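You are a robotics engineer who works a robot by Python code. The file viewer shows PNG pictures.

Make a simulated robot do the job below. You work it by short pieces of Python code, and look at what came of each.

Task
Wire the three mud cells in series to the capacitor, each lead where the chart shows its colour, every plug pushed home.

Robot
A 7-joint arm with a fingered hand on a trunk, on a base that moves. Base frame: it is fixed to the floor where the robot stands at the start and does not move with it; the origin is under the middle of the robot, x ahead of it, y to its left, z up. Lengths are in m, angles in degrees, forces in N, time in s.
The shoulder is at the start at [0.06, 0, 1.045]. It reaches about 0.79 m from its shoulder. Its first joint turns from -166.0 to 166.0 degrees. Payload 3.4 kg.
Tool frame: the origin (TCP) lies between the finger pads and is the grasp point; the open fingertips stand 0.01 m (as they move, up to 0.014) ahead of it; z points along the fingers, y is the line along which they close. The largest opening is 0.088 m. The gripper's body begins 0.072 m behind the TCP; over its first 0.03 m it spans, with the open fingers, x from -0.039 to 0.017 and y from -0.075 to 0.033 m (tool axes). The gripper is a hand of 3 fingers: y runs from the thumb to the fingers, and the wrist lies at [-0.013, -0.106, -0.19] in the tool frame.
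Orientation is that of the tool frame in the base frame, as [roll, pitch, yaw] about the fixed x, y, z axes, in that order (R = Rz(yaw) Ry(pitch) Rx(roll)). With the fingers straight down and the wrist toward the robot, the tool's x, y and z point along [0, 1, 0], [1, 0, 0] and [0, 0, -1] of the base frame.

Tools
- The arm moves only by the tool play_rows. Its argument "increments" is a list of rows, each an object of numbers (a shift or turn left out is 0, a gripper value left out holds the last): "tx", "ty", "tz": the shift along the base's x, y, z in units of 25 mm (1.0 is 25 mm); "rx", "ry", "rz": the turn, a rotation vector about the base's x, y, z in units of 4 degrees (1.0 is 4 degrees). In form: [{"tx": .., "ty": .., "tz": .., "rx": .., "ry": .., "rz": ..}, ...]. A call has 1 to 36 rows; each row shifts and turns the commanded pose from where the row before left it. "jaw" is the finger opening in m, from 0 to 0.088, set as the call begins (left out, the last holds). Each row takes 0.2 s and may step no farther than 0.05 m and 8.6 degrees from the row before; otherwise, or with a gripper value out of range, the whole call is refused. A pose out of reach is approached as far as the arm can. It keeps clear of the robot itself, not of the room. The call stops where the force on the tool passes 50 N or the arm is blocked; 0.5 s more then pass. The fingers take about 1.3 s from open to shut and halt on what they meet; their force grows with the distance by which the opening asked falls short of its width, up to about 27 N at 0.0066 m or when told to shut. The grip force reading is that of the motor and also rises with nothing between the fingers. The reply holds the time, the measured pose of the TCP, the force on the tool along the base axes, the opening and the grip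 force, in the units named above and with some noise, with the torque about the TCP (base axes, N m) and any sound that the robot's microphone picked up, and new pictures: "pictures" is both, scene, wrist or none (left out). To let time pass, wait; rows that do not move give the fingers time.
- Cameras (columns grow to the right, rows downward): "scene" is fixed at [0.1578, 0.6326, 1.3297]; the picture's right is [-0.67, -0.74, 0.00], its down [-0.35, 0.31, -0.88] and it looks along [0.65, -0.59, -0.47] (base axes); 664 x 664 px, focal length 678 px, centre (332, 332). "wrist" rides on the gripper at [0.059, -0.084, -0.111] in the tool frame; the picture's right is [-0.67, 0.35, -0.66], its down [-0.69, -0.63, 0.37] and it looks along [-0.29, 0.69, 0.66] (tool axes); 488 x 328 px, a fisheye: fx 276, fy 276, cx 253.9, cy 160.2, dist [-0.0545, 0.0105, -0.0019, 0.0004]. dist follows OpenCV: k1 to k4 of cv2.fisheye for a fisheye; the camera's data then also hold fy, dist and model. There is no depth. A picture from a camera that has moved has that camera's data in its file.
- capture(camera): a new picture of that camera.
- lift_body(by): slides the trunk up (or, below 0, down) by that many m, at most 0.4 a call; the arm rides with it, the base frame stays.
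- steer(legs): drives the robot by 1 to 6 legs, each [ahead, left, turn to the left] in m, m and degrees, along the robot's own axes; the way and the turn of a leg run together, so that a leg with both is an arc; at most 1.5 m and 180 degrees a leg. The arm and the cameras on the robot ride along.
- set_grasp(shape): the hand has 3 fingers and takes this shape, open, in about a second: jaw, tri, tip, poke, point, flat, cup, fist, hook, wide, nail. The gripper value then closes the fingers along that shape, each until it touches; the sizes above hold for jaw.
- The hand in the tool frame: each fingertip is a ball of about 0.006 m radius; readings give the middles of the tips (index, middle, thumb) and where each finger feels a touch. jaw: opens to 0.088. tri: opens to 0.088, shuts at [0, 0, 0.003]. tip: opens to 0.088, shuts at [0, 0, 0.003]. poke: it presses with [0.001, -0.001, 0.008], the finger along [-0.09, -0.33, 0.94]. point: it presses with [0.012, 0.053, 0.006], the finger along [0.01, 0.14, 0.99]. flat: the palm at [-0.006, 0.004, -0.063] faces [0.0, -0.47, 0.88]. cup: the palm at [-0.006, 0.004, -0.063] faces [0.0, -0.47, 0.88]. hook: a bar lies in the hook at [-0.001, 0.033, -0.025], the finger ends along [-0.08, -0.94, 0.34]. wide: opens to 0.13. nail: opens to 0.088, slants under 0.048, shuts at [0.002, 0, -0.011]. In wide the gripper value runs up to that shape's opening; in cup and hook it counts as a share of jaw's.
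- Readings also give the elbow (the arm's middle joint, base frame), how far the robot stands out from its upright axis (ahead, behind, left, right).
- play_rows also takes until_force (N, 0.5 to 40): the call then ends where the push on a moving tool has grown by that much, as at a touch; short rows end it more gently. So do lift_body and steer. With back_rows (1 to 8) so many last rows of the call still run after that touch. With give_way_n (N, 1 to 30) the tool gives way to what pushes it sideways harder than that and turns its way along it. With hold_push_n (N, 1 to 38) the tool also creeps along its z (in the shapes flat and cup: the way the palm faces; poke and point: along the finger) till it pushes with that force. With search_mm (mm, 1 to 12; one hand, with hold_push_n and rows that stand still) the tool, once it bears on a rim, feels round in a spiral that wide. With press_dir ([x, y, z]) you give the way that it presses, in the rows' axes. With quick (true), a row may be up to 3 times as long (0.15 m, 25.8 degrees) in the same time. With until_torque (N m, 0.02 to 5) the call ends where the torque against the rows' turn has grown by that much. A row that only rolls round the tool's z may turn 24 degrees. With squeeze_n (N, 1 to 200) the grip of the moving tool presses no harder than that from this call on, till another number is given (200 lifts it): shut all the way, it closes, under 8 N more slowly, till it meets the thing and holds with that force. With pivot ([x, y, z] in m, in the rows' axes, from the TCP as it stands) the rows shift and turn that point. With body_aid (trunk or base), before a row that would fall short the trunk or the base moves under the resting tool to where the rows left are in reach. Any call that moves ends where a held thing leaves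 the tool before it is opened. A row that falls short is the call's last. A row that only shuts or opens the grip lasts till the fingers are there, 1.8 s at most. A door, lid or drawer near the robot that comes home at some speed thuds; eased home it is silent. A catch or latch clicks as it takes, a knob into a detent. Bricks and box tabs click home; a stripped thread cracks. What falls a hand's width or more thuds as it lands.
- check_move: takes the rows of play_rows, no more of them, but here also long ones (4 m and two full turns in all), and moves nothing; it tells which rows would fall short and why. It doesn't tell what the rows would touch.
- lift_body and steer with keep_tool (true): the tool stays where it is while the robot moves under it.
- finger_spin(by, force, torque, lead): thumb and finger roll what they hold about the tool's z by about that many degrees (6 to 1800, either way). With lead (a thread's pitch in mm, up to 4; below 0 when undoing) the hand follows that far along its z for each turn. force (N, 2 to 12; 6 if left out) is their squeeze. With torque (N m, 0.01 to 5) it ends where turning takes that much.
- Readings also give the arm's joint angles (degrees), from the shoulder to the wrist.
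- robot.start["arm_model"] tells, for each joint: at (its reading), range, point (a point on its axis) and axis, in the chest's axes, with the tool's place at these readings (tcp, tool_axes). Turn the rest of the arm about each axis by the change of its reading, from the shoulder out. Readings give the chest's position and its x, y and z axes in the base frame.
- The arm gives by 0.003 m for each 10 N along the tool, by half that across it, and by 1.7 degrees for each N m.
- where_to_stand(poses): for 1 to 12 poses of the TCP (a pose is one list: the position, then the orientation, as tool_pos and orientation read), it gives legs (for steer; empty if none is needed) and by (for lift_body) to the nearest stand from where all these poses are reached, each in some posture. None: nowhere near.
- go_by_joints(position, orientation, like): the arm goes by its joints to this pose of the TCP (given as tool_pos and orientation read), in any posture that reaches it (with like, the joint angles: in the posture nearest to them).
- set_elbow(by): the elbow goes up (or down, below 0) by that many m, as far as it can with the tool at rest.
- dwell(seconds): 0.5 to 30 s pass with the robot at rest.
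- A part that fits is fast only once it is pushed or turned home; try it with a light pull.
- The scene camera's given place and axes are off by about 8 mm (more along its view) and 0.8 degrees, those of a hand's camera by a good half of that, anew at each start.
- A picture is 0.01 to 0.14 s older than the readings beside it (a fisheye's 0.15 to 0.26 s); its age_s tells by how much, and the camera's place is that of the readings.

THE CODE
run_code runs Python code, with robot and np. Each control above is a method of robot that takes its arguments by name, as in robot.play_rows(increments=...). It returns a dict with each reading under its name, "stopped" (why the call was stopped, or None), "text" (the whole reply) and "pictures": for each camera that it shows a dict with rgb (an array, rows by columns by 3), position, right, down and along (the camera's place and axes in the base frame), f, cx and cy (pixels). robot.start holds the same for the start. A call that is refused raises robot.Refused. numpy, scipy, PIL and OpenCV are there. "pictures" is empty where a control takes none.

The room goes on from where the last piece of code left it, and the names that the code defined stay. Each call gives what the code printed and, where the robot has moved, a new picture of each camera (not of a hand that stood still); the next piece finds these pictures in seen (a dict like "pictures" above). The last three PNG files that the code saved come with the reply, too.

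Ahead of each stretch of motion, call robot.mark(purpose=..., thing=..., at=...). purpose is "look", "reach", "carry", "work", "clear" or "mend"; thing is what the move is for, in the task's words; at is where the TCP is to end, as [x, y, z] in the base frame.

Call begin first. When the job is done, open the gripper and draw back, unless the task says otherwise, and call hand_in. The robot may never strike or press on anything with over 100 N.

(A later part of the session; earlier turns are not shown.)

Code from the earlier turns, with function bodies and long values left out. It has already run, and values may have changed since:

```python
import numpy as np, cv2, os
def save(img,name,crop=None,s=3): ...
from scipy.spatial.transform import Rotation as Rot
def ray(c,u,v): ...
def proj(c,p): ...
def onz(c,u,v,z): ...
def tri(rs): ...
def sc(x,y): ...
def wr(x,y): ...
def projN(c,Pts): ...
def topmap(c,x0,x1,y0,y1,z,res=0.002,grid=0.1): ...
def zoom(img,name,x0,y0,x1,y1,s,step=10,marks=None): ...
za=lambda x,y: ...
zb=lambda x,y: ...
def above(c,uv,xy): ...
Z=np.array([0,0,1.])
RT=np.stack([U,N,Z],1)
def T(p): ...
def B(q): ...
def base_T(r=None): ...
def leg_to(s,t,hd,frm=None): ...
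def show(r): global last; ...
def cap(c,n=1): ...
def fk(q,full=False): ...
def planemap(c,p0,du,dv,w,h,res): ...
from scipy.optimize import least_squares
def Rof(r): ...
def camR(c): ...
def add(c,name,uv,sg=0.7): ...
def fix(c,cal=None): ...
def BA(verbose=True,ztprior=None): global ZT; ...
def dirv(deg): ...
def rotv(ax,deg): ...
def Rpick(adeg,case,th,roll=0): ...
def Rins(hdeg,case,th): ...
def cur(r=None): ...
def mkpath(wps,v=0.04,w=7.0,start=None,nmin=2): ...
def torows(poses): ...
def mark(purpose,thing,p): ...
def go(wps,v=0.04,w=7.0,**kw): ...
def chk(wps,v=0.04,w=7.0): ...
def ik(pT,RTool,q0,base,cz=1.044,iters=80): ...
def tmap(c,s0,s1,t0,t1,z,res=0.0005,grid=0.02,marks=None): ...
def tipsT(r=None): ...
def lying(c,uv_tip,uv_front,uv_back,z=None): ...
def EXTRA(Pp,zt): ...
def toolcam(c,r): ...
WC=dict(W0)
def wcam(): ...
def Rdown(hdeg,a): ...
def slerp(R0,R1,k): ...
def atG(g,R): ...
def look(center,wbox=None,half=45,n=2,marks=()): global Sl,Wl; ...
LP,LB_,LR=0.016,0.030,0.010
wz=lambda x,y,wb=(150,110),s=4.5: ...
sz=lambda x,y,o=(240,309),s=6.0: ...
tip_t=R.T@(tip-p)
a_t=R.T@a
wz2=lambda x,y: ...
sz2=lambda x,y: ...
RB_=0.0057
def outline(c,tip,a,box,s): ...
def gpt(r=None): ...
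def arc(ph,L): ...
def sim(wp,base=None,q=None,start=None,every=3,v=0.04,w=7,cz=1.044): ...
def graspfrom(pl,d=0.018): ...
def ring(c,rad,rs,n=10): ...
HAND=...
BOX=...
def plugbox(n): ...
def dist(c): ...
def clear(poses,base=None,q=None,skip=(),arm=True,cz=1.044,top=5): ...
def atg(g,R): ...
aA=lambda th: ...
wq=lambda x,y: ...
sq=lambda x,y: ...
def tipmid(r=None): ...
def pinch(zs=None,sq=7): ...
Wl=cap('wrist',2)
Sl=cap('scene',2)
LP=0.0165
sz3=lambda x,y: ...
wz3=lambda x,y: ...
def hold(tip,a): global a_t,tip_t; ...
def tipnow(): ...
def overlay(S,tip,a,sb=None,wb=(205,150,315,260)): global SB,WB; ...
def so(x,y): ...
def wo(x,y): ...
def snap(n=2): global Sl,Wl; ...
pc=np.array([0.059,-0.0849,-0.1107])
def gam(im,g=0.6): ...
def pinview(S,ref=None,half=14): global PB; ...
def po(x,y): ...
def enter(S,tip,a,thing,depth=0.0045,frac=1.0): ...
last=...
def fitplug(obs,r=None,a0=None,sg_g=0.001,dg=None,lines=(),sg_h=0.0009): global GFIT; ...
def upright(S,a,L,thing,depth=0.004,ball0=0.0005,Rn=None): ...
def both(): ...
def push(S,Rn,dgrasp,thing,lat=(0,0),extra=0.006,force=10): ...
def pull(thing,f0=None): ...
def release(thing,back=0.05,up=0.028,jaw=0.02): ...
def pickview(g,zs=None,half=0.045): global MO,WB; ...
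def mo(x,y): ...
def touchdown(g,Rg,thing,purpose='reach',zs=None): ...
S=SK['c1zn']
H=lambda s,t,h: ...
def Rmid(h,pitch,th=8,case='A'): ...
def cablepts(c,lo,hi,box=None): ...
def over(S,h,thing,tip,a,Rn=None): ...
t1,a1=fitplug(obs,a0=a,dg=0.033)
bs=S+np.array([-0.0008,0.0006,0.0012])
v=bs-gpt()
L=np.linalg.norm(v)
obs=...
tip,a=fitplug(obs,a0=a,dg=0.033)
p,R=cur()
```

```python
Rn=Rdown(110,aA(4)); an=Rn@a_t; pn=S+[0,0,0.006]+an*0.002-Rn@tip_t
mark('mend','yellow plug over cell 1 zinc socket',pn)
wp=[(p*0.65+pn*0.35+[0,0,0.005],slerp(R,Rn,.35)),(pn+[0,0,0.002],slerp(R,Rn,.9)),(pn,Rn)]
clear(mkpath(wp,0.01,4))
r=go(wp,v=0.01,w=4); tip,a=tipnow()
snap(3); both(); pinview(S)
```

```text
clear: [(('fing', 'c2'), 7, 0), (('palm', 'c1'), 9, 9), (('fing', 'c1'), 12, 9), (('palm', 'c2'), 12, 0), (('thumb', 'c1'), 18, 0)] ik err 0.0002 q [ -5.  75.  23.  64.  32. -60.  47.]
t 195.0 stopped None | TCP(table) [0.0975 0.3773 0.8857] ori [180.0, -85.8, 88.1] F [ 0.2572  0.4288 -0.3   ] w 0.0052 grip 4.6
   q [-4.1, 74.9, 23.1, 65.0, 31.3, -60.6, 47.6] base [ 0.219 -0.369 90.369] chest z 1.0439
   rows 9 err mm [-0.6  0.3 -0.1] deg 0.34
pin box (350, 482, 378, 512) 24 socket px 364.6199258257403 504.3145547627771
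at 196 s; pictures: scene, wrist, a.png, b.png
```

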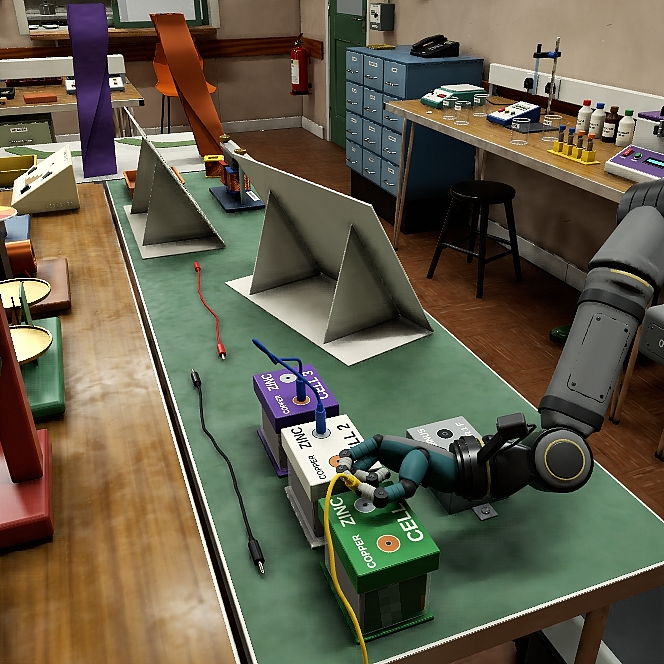

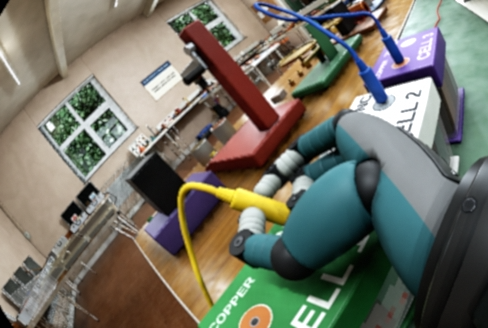

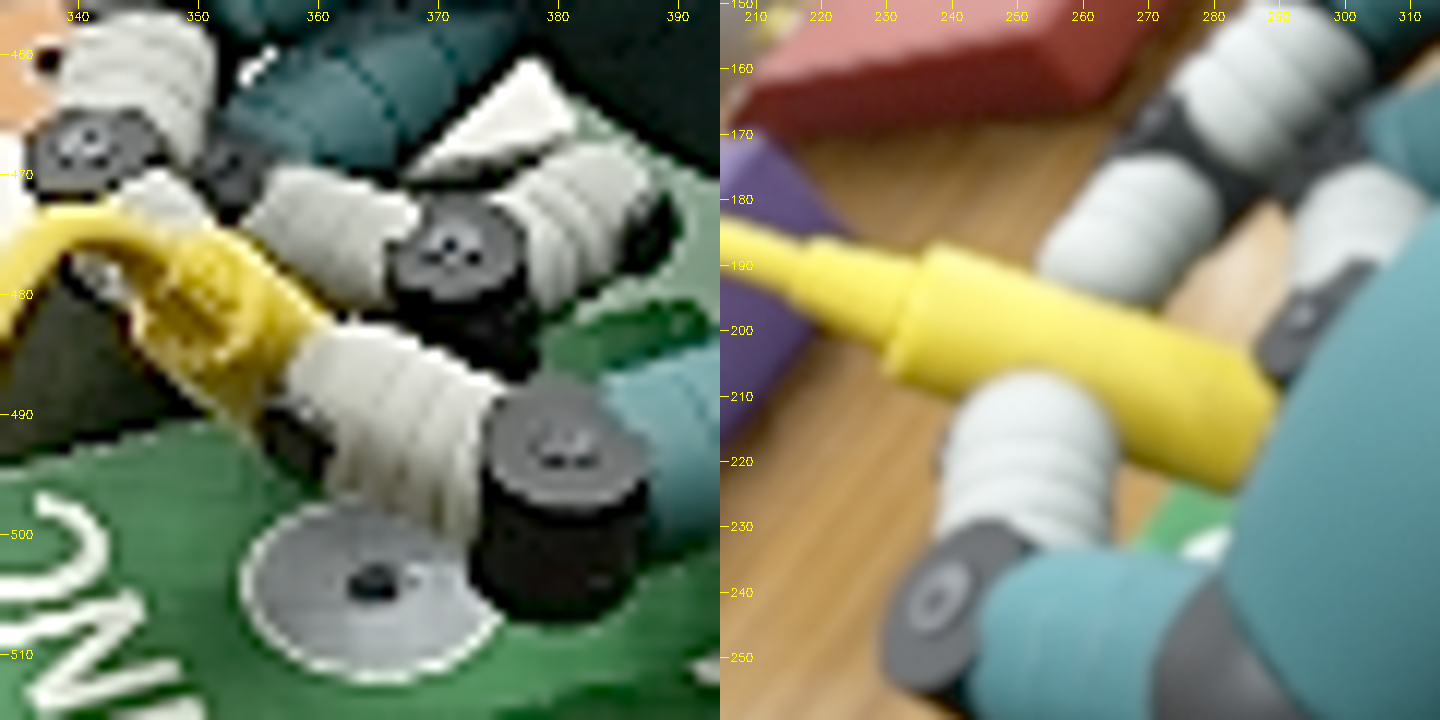

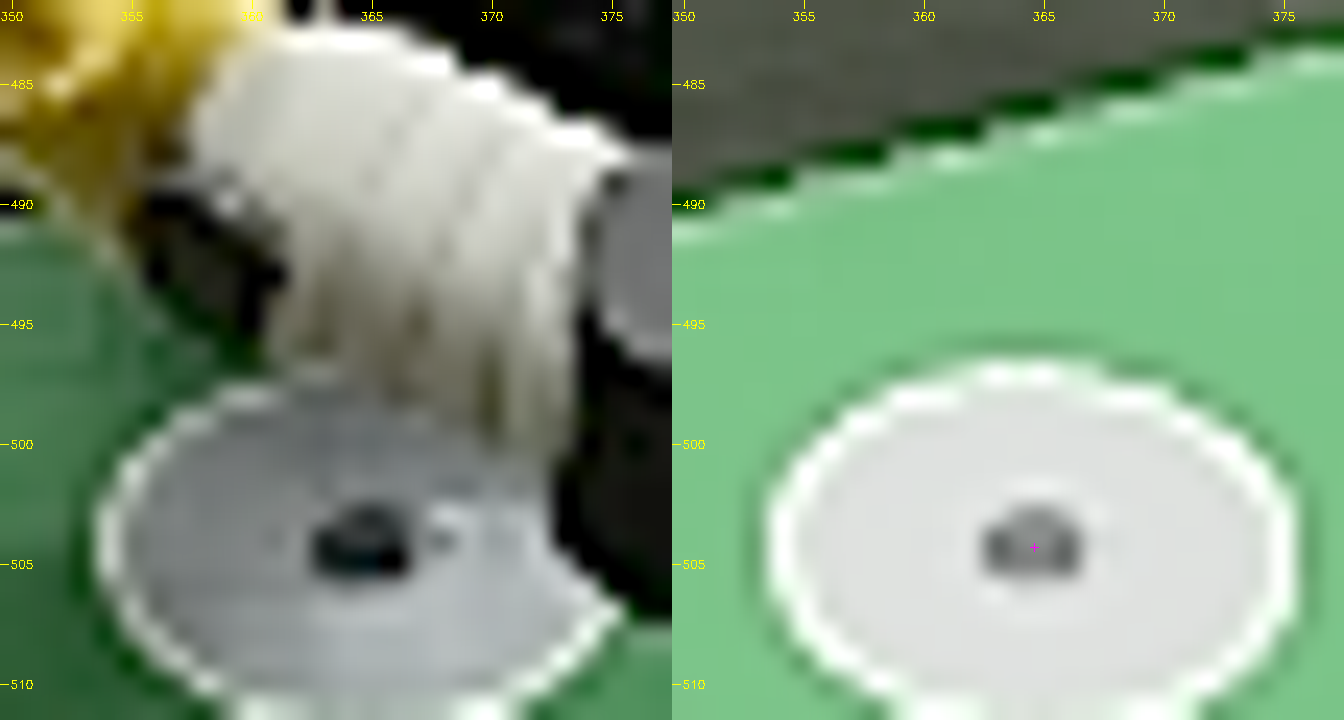

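```python
snap(6); both()
obs=[(Sl,LP+LB_,349.7,481.3,0.7),(Wl,LP+LB_,*wo(915,308),0.8),(Wl,LP,*wo(1255,430),2.0),(Wl,LP+LB_+LR,*wo(803,266),1.0)]
t1,a1=fitplug(obs,a0=a,dg=0.0332); print('ball-S',((t1-a1*0.002-S)*1e3).round(1))
```

```text
tip [0.1075 0.3466 0.8644] +- [1.9 3.3 2.4] axis [ 0.2384 -0.6161 -0.7507] tilt 41.3 tool axis [-0.7971  0.0102 -0.6038] grasp at 0.033 dh [-0.4 -0.2 -0.3] res [-0.2 -0.4 -0.1  0.2  0.8  0.6 -0.1  0.  -0.5  0.1 -0.2 -0.  -0.4 -0.2 -0.4 -0.2]
ball-S [ 0.3 -6.6 11. ]
at 197 s; pictures: a.png
```

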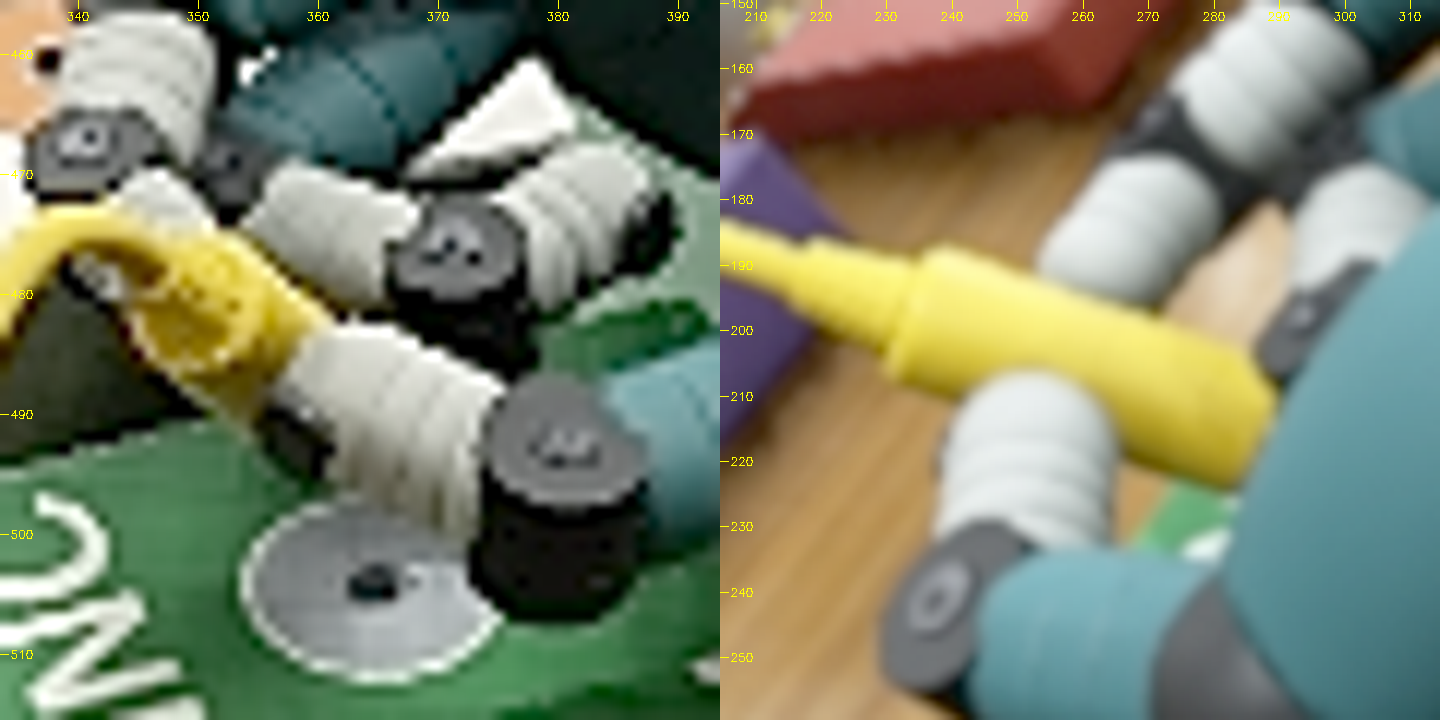

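```python
th=np.radians(-28); a_t=np.array([-np.cos(th),0.085,np.sin(th)]); a_t/=np.linalg.norm(a_t); tip_t=tipmid()+a_t*0.0332
p,R=cur(); Rn=Rdown(138,aA(7)); an=Rn@a_t; print(an,np.degrees(np.arccos(-an[2])))
pn=S+[0,0,0.0004]-an*0.007+an*0.002-Rn@tip_t
wp=[((p+pn)/2+[0,0,0.001],slerp(R,Rn,.5)),(pn,Rn)]
clear(mkpath(wp+[(pn+an*0.008,Rn)],0.01,4))
print(pn-p)
```

```text
[ 0.4814 -0.3195 -0.8162] 35.292939103341666
clear: [(('fing', 'c1'), 1, 10), (('palm', 'c2'), 3, 10), (('palm', 'c1'), 6, 10), (('fing', 'c2'), 12, 0), (('thumb', 'c1'), 14, 10)] ik err 0.0001 q [  6.  71.  20.  71. -11. -44.  74.]
[-0.0152 -0.0025 -0.0034]
at 197 s; pictures: none, as the robot has not moved
```

```python
Rn=Rdown(135,aA(8)); an=Rn@a_t
pn=S+[0,0,0.0004]-an*0.007+an*0.002-Rn@tip_t
wp=[((p+pn)/2+[0,0,0.001],slerp(R,Rn,.5)),(pn,Rn)]
mark('mend','yellow plug over cell 1 zinc socket',pn)
r=go(wp,v=0.01,w=5); tip,a=tipnow()
snap(8); both(); pinview(S); print(last['fingertips'],last.get('touch'))
```

```text
t 198.8 stopped None | TCP(table) [0.0831 0.3765 0.8819] ori [178.8, -82.0, 114.1] F [-0.3567  0.6105 -0.7   ] w 0.0065 grip 4.9
   q [4.3, 69.9, 19.9, 72.2, -3.4, -43.6, 68.5] base [ 0.219 -0.369 90.369] chest z 1.0439
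   rows 8 err mm [-0.1 -0.1 -0.1] deg 0.19
pin box (350, 482, 378, 512) 24 socket px 364.6199258257403 504.3145547627772
[[0.0035, 0.0077, -0.01], [-0.0068, -0.0023, -0.0466], [0.0034, -0.0121, -0.0111]] [[0.0036, 0.004, -0.0113], [-0.0075, 0.0008, -0.0249], [0.003, -0.0084, -0.0114]]
at 201 s; pictures: scene, wrist, a.png, b.png
```

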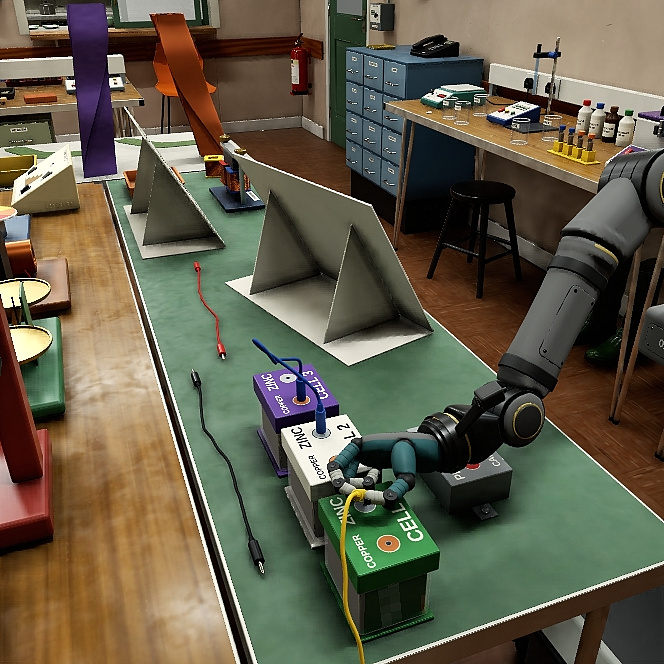

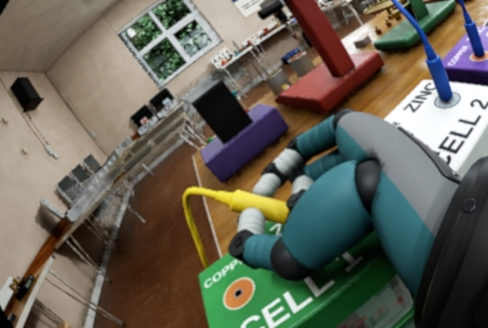

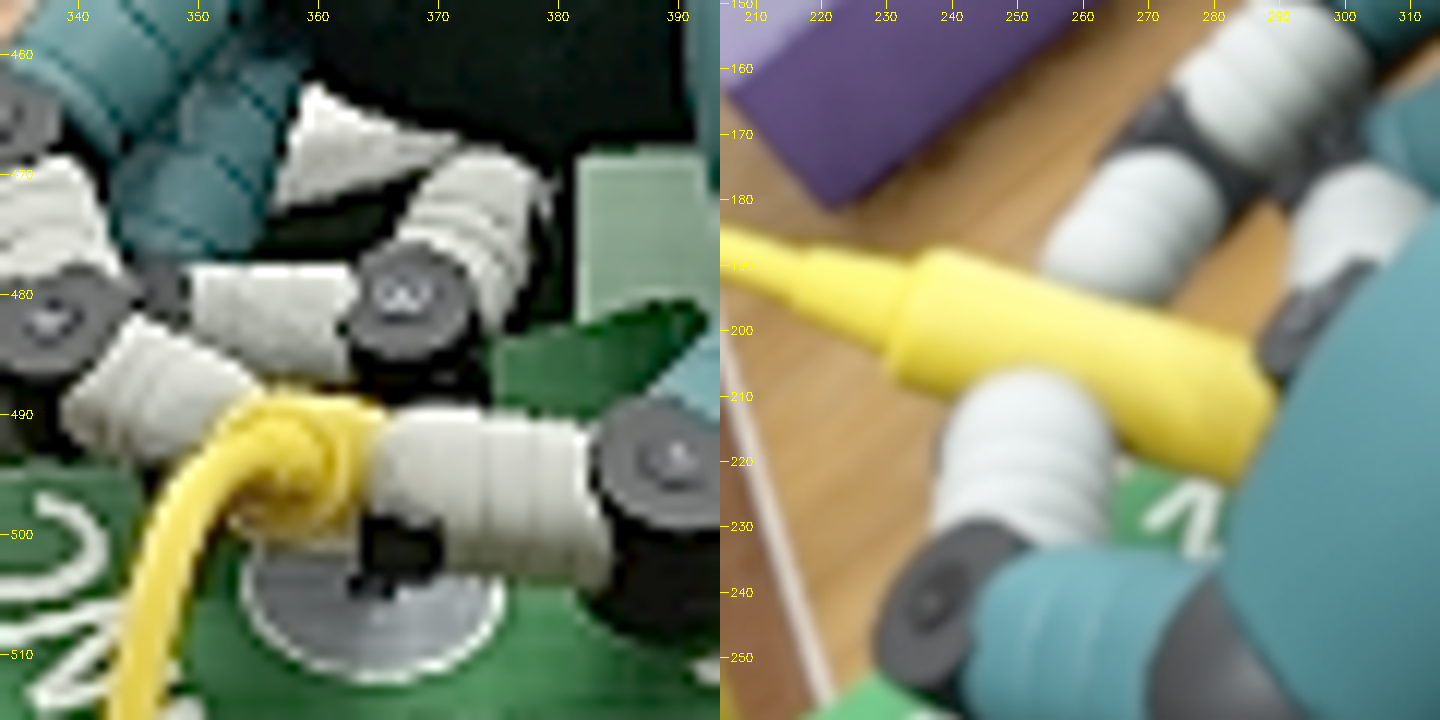

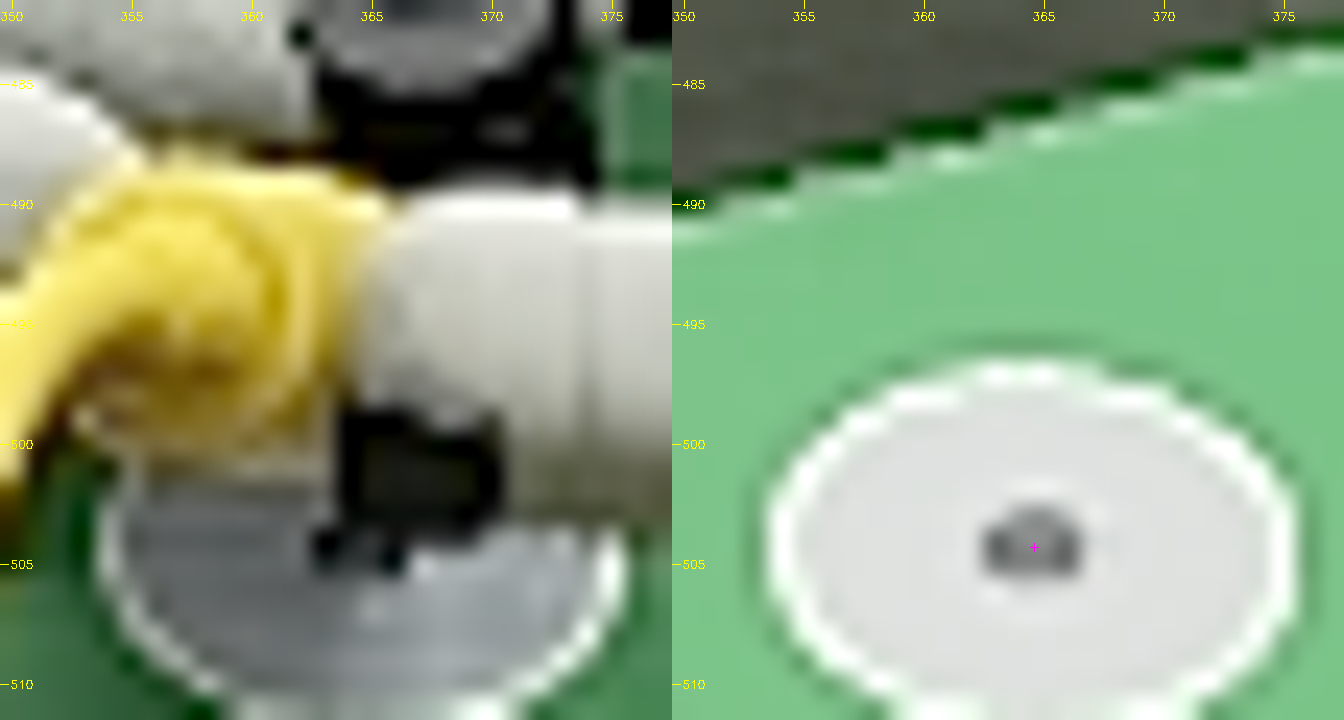

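```python
from scipy.ndimage import map_coordinates, gaussian_filter
def edgepts(c,segs,w=3.0,step=2.0):
    im=c['rgb'].astype(float); out=[]
    for (A,Bq,rad) in segs:
        A=np.array(A,float);Bq=np.array(Bq,float); L=np.linalg.norm(Bq-A); t=(Bq-A)/L; n=np.array([-t[1],t[0]])
        for k in np.linspace(0,L,max(2,int(L/step)+1)):
            ds=np.arange(-w,w+.01,0.1); P=A+t*k+ds[:,None]*n
            pr=np.mean([np.stack([map_coordinates(im[...,ch],[P[:,1]+t[1]*o,P[:,0]+t[0]*o],order=3) for ch in range(3)],1) for o in (-.5,.5)],0)
            g=np.linalg.norm(np.gradient(pr,axis=0),axis=1); i=g.argmax(); m=np.clip(g-0.6*g[i],0,None)*(abs(ds-ds[i])<1.5)
            out.append((c,*(A+t*k+n*(m@ds)/m.sum()),rad))
    return out
def meanpose(c=None):
    c=c or Wl; Rc=camR(c); U_,_,V_=np.linalg.svd(Rc); Rc=U_@V_; Rw=camR(WC); U_,_,V_=np.linalg.svd(Rw); Rw=U_@V_
    R=RT.T@Rc@Rw.T; return T(c['position'])-R@np.array(WC['position']),R
def fit2(obs,sil,a0,dg=None,sg_g=0.0012,sg_h=0.0006,lines=()):
    p,R=meanpose(); g0=p+R@tipmid(); wc=wcam(); sc=fix(Sl)
    def pr(c,P,dh): return proj(wc,R.T@(P-p-dh)) if c.get('model')=='fisheye' else proj(sc,B(P))
    rays=[]
    for c,u,v,rad in sil:
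        if c.get('model')=='fisheye': d=ray(wc,u,v); d=d[1] if isinstance(d,tuple) else d; rays.append((1,p+R@wc['position'],R@d,rad))
        else: d=ray(sc,u,v); d=d[1] if isinstance(d,tuple) else d; rays.append((0,T(sc['position']),RT.T@d,rad))
    def res(x):
        tip=x[:3]; a=x[3:6]/np.linalg.norm(x[3:6]); dh=x[6:9]; e=g0+dh-tip; d=-e@a
        rr=[(pr(c,tip-a*l,dh)-[u,v])/sg for c,l,u,v,sg in obs]+[(e+a*d)/sg_g,[(np.linalg.norm(x[3:6])-1)*100],dh/sg_h,[x[9]/0.0004]]
        if dg: rr.append([(d-dg)/0.0008])
        for w,o,dv,rad in rays:
            n=np.cross(dv,a); n/=np.linalg.norm(n); rr.append([(abs((o+dh*w-tip)@n)-rad-x[9]*w)/(0.00025 if w else 0.0006)])
        return np.concatenate(rr)
    s=least_squares(res,np.r_[g0+a0*0.033,a0,0,0,0,0],x_scale=[.001]*3+[.03]*3+[.001]*4)
    tip=s.x[:3]; a=s.x[3:6]/np.linalg.norm(s.x[3:6]); C=np.linalg.inv(s.jac.T@s.jac)
    global GFIT,PFIT; GFIT=g0+s.x[6:9]; PFIT=(p+s.x[6:9],R)
    print('tip',tip,'+-',(np.sqrt(np.diag(C))[:3]*1e3).round(1),'axis',a,'tilt',round(np.degrees(np.arccos(-a[2])),1),'tool axis',R.T@a,'grasp',round((tip-GFIT)@a,4),'dh',(s.x[6:10]*1e3).round(1),'\nres',s.fun.round(1))
    return tip,a
print(meanpose()[0],cur()[0],WC['position'],pc)
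sil=edgepts(Wl,[(wo(960,252),wo(1235,340),RB_),(wo(905,385),wo(935,397),RB_),(wo(1130,457),wo(1225,482),RB_)])
sil+=[(Sl,358,488.6,RB_),(Sl,363.5,489.1,RB_),(Sl,358,500.7,RB_),(Sl,362,501.0,RB_)]
obs=[(Sl,LP+LB_,357.4,494.7,0.6),(Wl,LP+LB_,*wo(914,314),1.0),(Wl,LP+LB_+LR,*wo(803,274),1.2)]
t1,a1=fit2(obs,sil,a0=np.array([0.52,-0.48,-0.7]),dg=0.0332); print('ball-S',((t1-a1*0.002-S)*1e3).round(1))
overlay(S,t1,a1)
```

```text
[0.0845 0.3757 0.8797] [0.0831 0.3765 0.8819] [ 0.059  -0.0849 -0.1107] [ 0.059  -0.0849 -0.1107]
tip [0.1086 0.3495 0.8627] +- [0.6 1.2 1. ] axis [ 0.5538 -0.508  -0.6597] tilt 48.7 tool axis [-0.7591  0.0288 -0.6503] grasp 0.0336 dh [-0.4 -0.3 -0.3  0.1] 
res [-0.7 -0.5 -0.1  0.4 -0.4  0.7 -0.3  0.1 -0.4  0.  -0.6 -0.5 -0.4  0.3  0.5  0.6  0.4  0.5  0.1  0.4  0.2 -0.  -0.2 -0.3 -0.4 -0.5 -0.3 -0.4  0.  -0.2  0.4
  0.4  0.2  0.2 -0.2 -0.2 -0.4 -0.1  0.5  0.6  0.3 -0.8 -0.3 -0.4 -0.8  1.8 -0.3 -0.3 -0.2 -0.5  0.1 -0.1 -0.2]
ball-S [ 0.8 -4.   9.1]
scene box (334, 456, 394, 516) 12 wrist box (205, 150, 315, 260) 6.545454545454546
at 201 s; pictures: a.png
```

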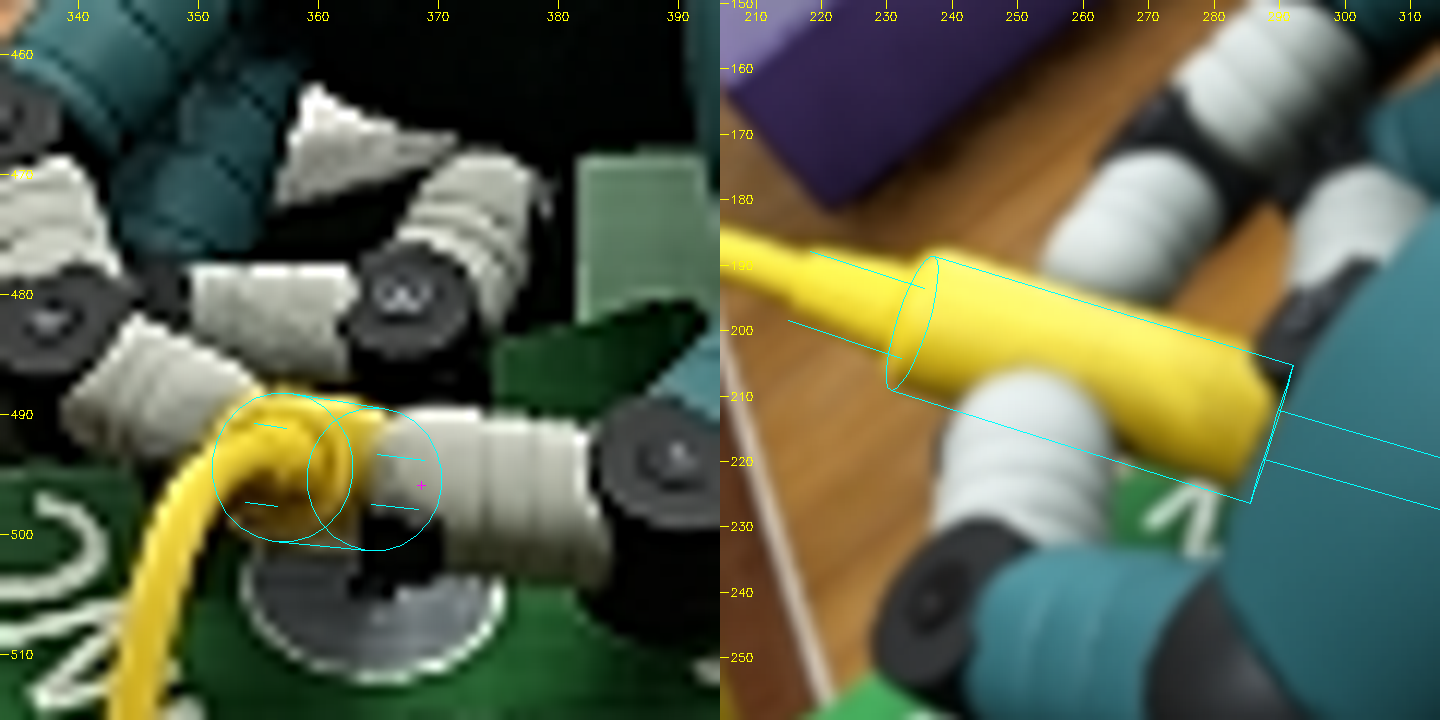

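```python
rs=[robot.capture(camera='wrist') for i in range(10)]
print(rs[0].keys()); print(rs[0]['text'][:900])
P=np.array([T(r['pictures']['wrist']['position']) for r in rs]); print(P.mean(0),P.std(0)*1e3, T(Wl['position']))
p,R=cur(); print(p+R@pc)
print(HAND)
```

```text
dict_keys(['stopped', 'text', 'taken', 'pictures'])
taken
[0.0961 0.2439 0.9535] [0. 0. 0.] [0.0962 0.2439 0.9535]
[0.0948 0.2446 0.9555]
{'cam': [(array([ 0.0635, -0.091 , -0.12  ]), 0.02), (array([ 0.04 , -0.075, -0.122]), 0.008)], 'flange': [(array([ 0.011, -0.049, -0.114]), 0.012), (array([ 0.0064, -0.0377, -0.1225]), 0.012), (array([-0.0056, -0.0307, -0.1277]), 0.012), (array([-0.0204, -0.0307, -0.1277]), 0.012), (array([-0.0324, -0.0377, -0.1225]), 0.012), (array([-0.037, -0.049, -0.114]), 0.012), (array([-0.0324, -0.0603, -0.1055]), 0.012), (array([-0.0204, -0.0673, -0.1003]), 0.012), (array([-0.0056, -0.0673, -0.1003]), 0.012), (array([ 0.0064, -0.0603, -0.1055]), 0.012), (array([ 0.011, -0.061, -0.13 ]), 0.012), (array([ 0.0064, -0.0497, -0.1385]), 0.012), (array([-0.0056, -0.0427, -0.1437]), 0.012), (array([-0.0204, -0.0427, -0.1437]), 0.012), (array([-0.0324, -0.0497, -0.1385]), 0.012), (array([-0.037, -0.061, -0.13 ]), 0.012), (array([-0.0324, -0.0723, -0.1215]), 0.012), (array([-0.0204, -0.0793, -0.1163]), 0.012), (array([-0.0056, -0.0793, -0.1163]), 0.012), (array([ 0.0064, -0.0723, -0.1215]), 0.012), (array([-0.013, -0.079, -0.154]), 0.038)], 'wrist': [(array([-0.013, -0.106, -0.19 ]), 0.05)], 'palm': [(array([-0.011,  0.02 , -0.062]), 0.014), (array([-0.011,  0.   , -0.075]), 0.014), (array([-0.011, -0.02 , -0.09 ]), 0.014), (array([ 0.006,  0.02 , -0.062]), 0.014), (array([ 0.006,  0.   , -0.075]), 0.014), (array([ 0.006, -0.02 , -0.09 ]), 0.014)], 'thumb': [(array([ 0.001, -0.036, -0.012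]), 0.008), (array([ 0.002, -0.036, -0.036]), 0.009), (array([ 0.002, -0.028, -0.058]), 0.013)], 'fing': [(array([ 0.005,  0.028, -0.013]), 0.007), (array([ 0.007,  0.044, -0.03 ]), 0.008), (array([-0.014,  0.038, -0.028]), 0.008), (array([-0.01 ,  0.012, -0.026]), 0.007)]}
at 203 s; pictures: none, as the robot has not moved
```

```python
def avgpose(n=5):
    global last
    ps=[];Rs=[];fs=[];ts=[];cs=[]
    for i in range(n):
        r=robot.dwell(seconds=0.5); p,R=cur(r); ps.append(p); Rs.append(R); fs.append(r['fingertips']); ts.append(r.get('touch'))
        cs.append(meanpose(robot.capture(camera='wrist')['pictures']['wrist'])[0])
    last=r; print(np.array(ps),'\n',np.array(cs)); print(np.mean(fs,0),ts,r['joint angles'])
    return np.mean(ps,0),Rot.from_matrix(Rs).mean().as_matrix(),np.mean(fs,0)
pm,Rm,fm=avgpose(5); print(pm)
```

```text
[[0.0833 0.3764 0.8819]
 [0.0833 0.3764 0.8818]
 [0.0833 0.3764 0.8819]
 [0.0833 0.3764 0.8818]
 [0.0833 0.3764 0.8818]] 
 [[0.0844 0.3756 0.8797]
 [0.0844 0.3756 0.8797]
 [0.0844 0.3756 0.8797]
 [0.0844 0.3756 0.8797]
 [0.0844 0.3756 0.8797]]
[[ 0.0033  0.0071 -0.0107]
 [-0.0064 -0.0017 -0.0484]
 [ 0.002  -0.0129 -0.0112]] [[[0.0025, 0.0037, -0.0102], None, [0.0024, -0.0079, -0.011]], [[0.0025, 0.0028, -0.011], [-0.0069, 0.0003, -0.0261], [0.0031, -0.0083, -0.0109]], [[0.0034, 0.004, -0.011], None, [0.0033, -0.0077, -0.0102]], [[0.003, 0.0041, -0.0115], None, [0.0033, -0.0084, -0.0113]], [[0.0029, 0.0036, -0.0112], None, [0.0028, -0.0079, -0.0111]]] [4.3, 69.9, 19.9, 72.2, -3.5, -43.6, 68.5]
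[0.0833 0.3764 0.8818]
at 206 s; pictures: scene, wrist
```

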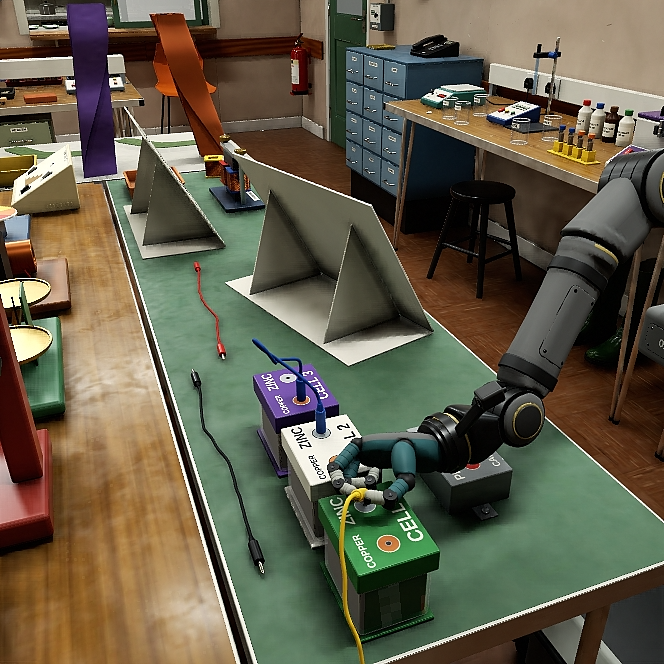

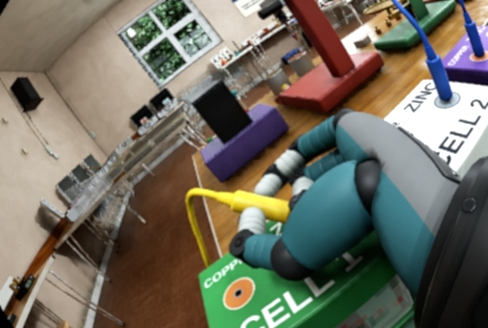

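```python
_mp=meanpose
def meanpose(c=None):
    p1,R1=_mp(c); p2,R2=cur(); return (p1+p2)/2,slerp(R1,R2,.5)
snap(6)
sil=edgepts(Wl,[(wo(960,252),wo(1235,340),RB_),(wo(905,385),wo(935,397),RB_),(wo(1130,457),wo(1225,482),RB_)])
sil+=[(Sl,358,488.6,RB_),(Sl,363.5,489.1,RB_),(Sl,358,500.7,RB_),(Sl,362,501.0,RB_)]
obs=[(Sl,LP+LB_,357.4,494.7,0.6),(Wl,LP+LB_,*wo(914,314),1.0),(Wl,LP+LB_+LR,*wo(803,274),1.2)]
t1,a1=fit2(obs,sil,a0=np.array([0.52,-0.48,-0.7]),dg=0.0332); print('ball-S',((t1-a1*0.002-S)*1e3).round(1))
both()
pt,Rt=PFIT; tip_t=Rt.T@(t1-pt); a_t=Rt.T@a1; print(tip_t,a_t)
for th,ro in [(8,0),(10,8),(10,-8),(8,10),(6,10)]:
    Rn=rotv(dirv(135),ro)@Rdown(135,aA(th)); an=Rn@a_t; pn=S+[0,0,0.0006]+an*0.002-Rn@tip_t
    print(th,ro,an,np.degrees(np.arccos(-an[2])).round(1)); clear([(pn,Rn)])
```

```text
tip [0.1096 0.351  0.864 ] +- [0.6 1.2 0.9] axis [ 0.5977 -0.4804 -0.6419] tilt 50.1 tool axis [-0.7426  0.0797 -0.665 ] grasp 0.0327 dh [-0.4  0.  -0.4  0.1] 
res [-0.2  0.  -0.1  1.9 -0.7  2.7 -1.1 -0.4 -0.7  0.  -0.6  0.  -0.6  0.2 -0.6 -0.9 -0.5 -0.4 -0.7 -0.4 -0.2 -0.7 -0.5 -0.8 -0.8 -0.5 -0.7 -0.4  0.2  0.3  0.3
  0.9  0.9  0.6  0.9  1.   0.7  1.1 -4.5  1.6  1.3 -0.3 -0.7 -0.2 -0.6  5.4 -0.3 -0.9 -0.1 -0.1 -0.7 -0.4  0.4]
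ball-S [ 1.8 -2.6 10.4]
[-0.0213  0.0006 -0.0335] [-0.7426  0.0797 -0.665 ]
8 0 [ 0.5951 -0.4823 -0.6428] 50.0
clear: [(('fing', 'c1'), -3, 0), (('palm', 'c1'), 0, 0), (('palm', 'c2'), 3, 0), (('thumb', 'c1'), 9, 0), (('fing', 'c2'), 15, 0)] ik err 0.0 q [  4.  73.  20.  69.  -4. -43.  69.]
10 8 [ 0.5495 -0.559  -0.6209] 51.6
clear: [(('fing', 'c1'), -8, 0), (('palm', 'c1'), -1, 0), (('palm', 'c2'), 1, 0), (('thumb', 'c1'), 13, 0), (('fing', 'c2'), 14, 0)] ik err 0.0 q [  5.  70.  21.  70.  -2. -35.  71.]
10 -8 [ 0.6707 -0.4378 -0.5987] 53.2
clear: [(('palm', 'c1'), 1, 0), (('fing', 'c1'), 2, 0), (('thumb', 'c1'), 3, 0), (('palm', 'c2'), 7, 0), (('fing', 'c2'), 17, 0)] ik err 0.0 q [  1.  74.  17.  68.  -3. -47.  63.]
8 10 [ 0.5153 -0.5621 -0.6469] 49.7
clear: [(('fing', 'c1'), -8, 0), (('palm', 'c1'), -2, 0), (('palm', 'c2'), -1, 0), (('fing', 'c2'), 14, 0), (('thumb', 'c1'), 15, 0)] ik err 0.0 q [  6.  71.  23.  70.  -3. -35.  74.]
6 10 [ 0.4959 -0.5491 -0.6727] 47.7
clear: [(('fing', 'c1'), -8, 0), (('palm', 'c1'), -3, 0), (('palm', 'c2'), -1, 0), (('fing', 'c2'), 14, 0), (('thumb', 'c1'), 15, 0)] ik err 0.0 q [  6.  72.  23.  70.  -4. -37.  75.]
at 206 s; pictures: a.png
```

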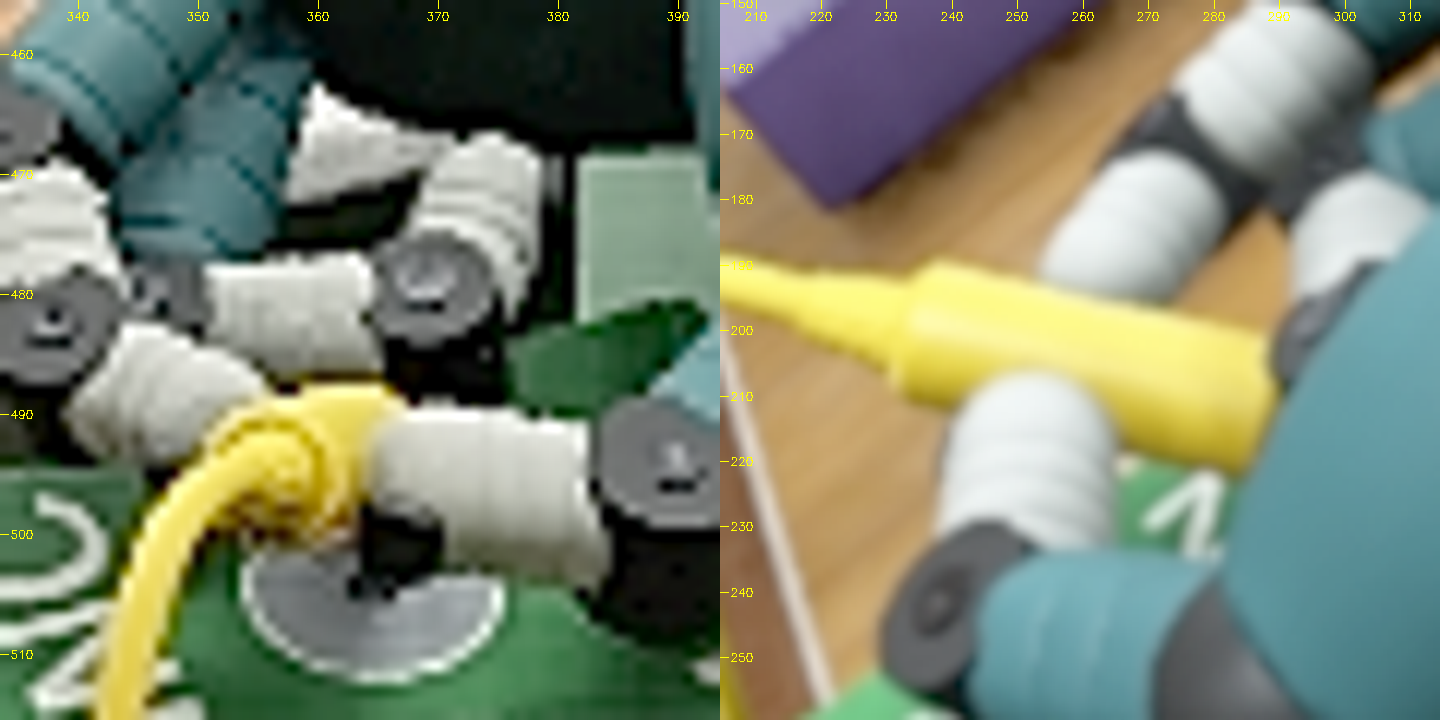

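```python
gt=np.array([0.003,-0.0025,-0.011]); p,R=cur(); g=p+R@gt; print(g)
def Rth(h,th): return rotv(np.cross(Z,dirv(h)),th)@Rdown(h,aA(0))
print(Rth(135,8)-Rdown(135,aA(8)))
G=np.array([0.078,0.360,0.855])
for h2 in (135,120,150):
    wp=[atg(G+[0.004,0.002,0.034],Rth(135,30)),atg(G+[0,0,0.026],Rth((135+h2)/2,55)),atg(G+[0,0,0.010],Rth(h2,72)),atg(G+[0,0,0.0068],Rth(h2,85)),atg(G+[0,0,0.0068],Rth(h2,104))]
    print(h2); sim(wp,every=3,v=0.01,w=7); clear(mkpath(wp,0.01,7))
```

```text
[0.089  0.3673 0.8863]
[[-0.  0.  0.]
 [ 0. -0.  0.]
 [-0. -0. -0.]]
135
0 [  4.  70.  20.  71.  -4. -43.  69.] err 0.0 0.0 elbow [ 0.22 -0.05  1.1 ] wrist [0.143 0.167 0.895] cam [0.097 0.234 0.961]
3 [ -0.  62.  15.  75.  11. -30.  55.] err 0.0001 0.0 elbow [ 0.21 -0.06  1.14] wrist [0.132 0.169 0.941] cam [0.077 0.246 0.985]
6 [-26.  60. -22.  69.  53.  -2.  32.] err 0.0 0.0 elbow [ 0.13 -0.09  1.15] wrist [0.107 0.187 0.996] cam [0.045 0.27  1.005]
9 [-39.  79. -62.  49.  51.  33.  57.] err 0.0 0.0 elbow [ 0.08 -0.09  1.08] wrist [0.072 0.219 1.025] cam [0.012 0.3   0.998]
12 [-20.  90. -74.   5.  42.  64.  71.] err 0.0158 2.5 elbow [ 0.13 -0.06  1.04] wrist [0.04  0.238 1.034] cam [-0.018  0.331  0.977]
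15 [-30.  89. -78.  19.  41.  69.  59.] err 0.0498 7.4 elbow [ 0.14 -0.06  1.04] wrist [0.019 0.23  1.034] cam [-0.042  0.355  0.956]
16 [-30.  89. -78.  19.  40.  70.  59.] err 0.0538 8.0 elbow [ 0.14 -0.06  1.04] wrist [0.016 0.229 1.034] cam [-0.045  0.358  0.953]
clear: [(('thumb', 'c1'), -1, 13), (('fing', 'c1'), 0, 15), (('palm', 'c1'), 11, 0), (('palm', 'c2'), 12, 0), (('fing', 'c2'), 18, 0)] ik err 0.0538 q [-30.  89. -78.  19.  40.  70.  59.]
120
0 [  4.  70.  20.  71.  -4. -43.  69.] err 0.0 0.0 elbow [ 0.22 -0.05  1.1 ] wrist [0.143 0.167 0.895] cam [0.097 0.234 0.961]
3 [  0.  62.  15.  75.  10. -30.  55.] err 0.0 0.0 elbow [ 0.21 -0.06  1.14] wrist [0.132 0.169 0.939] cam [0.077 0.245 0.985]
6 [-28.  61. -25.  70.  63.  -4.  28.] err 0.0 0.0 elbow [ 0.12 -0.09  1.15] wrist [0.101 0.184 0.993] cam [0.044 0.27  1.005]
9 [-43.  85. -75.  49.  58.  38.  71.] err 0.0 0.0 elbow [ 0.07 -0.1   1.06] wrist [0.056 0.214 1.023] cam [0.009 0.305 1.003]
12 [-30.  90. -84.  20.  51.  64.  83.] err 0.021 2.7 elbow [ 0.14 -0.06  1.04] wrist [0.028 0.233 1.03 ] cam [-0.016  0.346  0.983]
15 [-31.  90. -86.  20.  49.  74.  73.] err 0.0577 8.5 elbow [ 0.14 -0.06  1.04] wrist [0.019 0.23  1.036] cam [-0.035  0.379  0.962]
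17 [-31.  90. -85.  20.  47.  78.  70.] err 0.0709 10.8 elbow [ 0.14 -0.06  1.04] wrist [0.015 0.228 1.037] cam [-0.041  0.389  0.953]
clear: [(('thumb', 'c1'), -1, 14), (('fing', 'c1'), 0, 16), (('palm', 'c1'), 11, 0), (('palm', 'c2'), 12, 0), (('fing', 'c2'), 18, 0)] ik err 0.0709 q [-31.  90. -85.  20.  47.  78.  70.]
150
0 [  4.  70.  20.  71.  -4. -43.  69.] err 0.0 0.0 elbow [ 0.22 -0.05  1.1 ] wrist [0.143 0.167 0.895] cam [0.097 0.234 0.961]
3 [  0.  62.  15.  75.  10. -30.  56.] err 0.0 0.0 elbow [ 0.21 -0.06  1.14] wrist [0.133 0.169 0.939] cam [0.077 0.245 0.985]
6 [-15.  58.  -7.  70.  36.  -7.  36.] err 0.0 0.0 elbow [ 0.16 -0.08  1.15] wrist [0.119 0.186 0.991] cam [0.053 0.265 1.004]
9 [-31.  67. -38.  57.  42.  20.  41.] err 0.0001 0.0 elbow [ 0.11 -0.08  1.12] wrist [0.103 0.214 1.023] cam [0.029 0.285 1.002]
12 [-26.  81. -49.  28.  32.  44.  48.] err 0.0001 0.0 elbow [ 0.13 -0.06  1.06] wrist [0.073 0.243 1.034] cam [0.003 0.301 0.983]
15 [-23.  88. -62.  11.  30.  62.  50.] err 0.0264 4.1 elbow [ 0.12 -0.07  1.05] wrist [0.036 0.235 1.036] cam [-0.03   0.32   0.962]
17 [-25.  89. -67.  11.  31.  66.  49.] err 0.037 5.7 elbow [ 0.11 -0.07  1.05] wrist [0.024 0.231 1.034] cam [-0.04   0.326  0.953]
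clear: [(('thumb', 'c1'), -1, 14), (('fing', 'c1'), 0, 16), (('palm', 'c1'), 11, 0), (('palm', 'c2'), 12, 0), (('fing', 'c2'), 18, 0)] ik err 0.037 q [-25.  89. -67.  11.  31.  66.  49.]
at 206 s; pictures: none, as the robot has not moved
```

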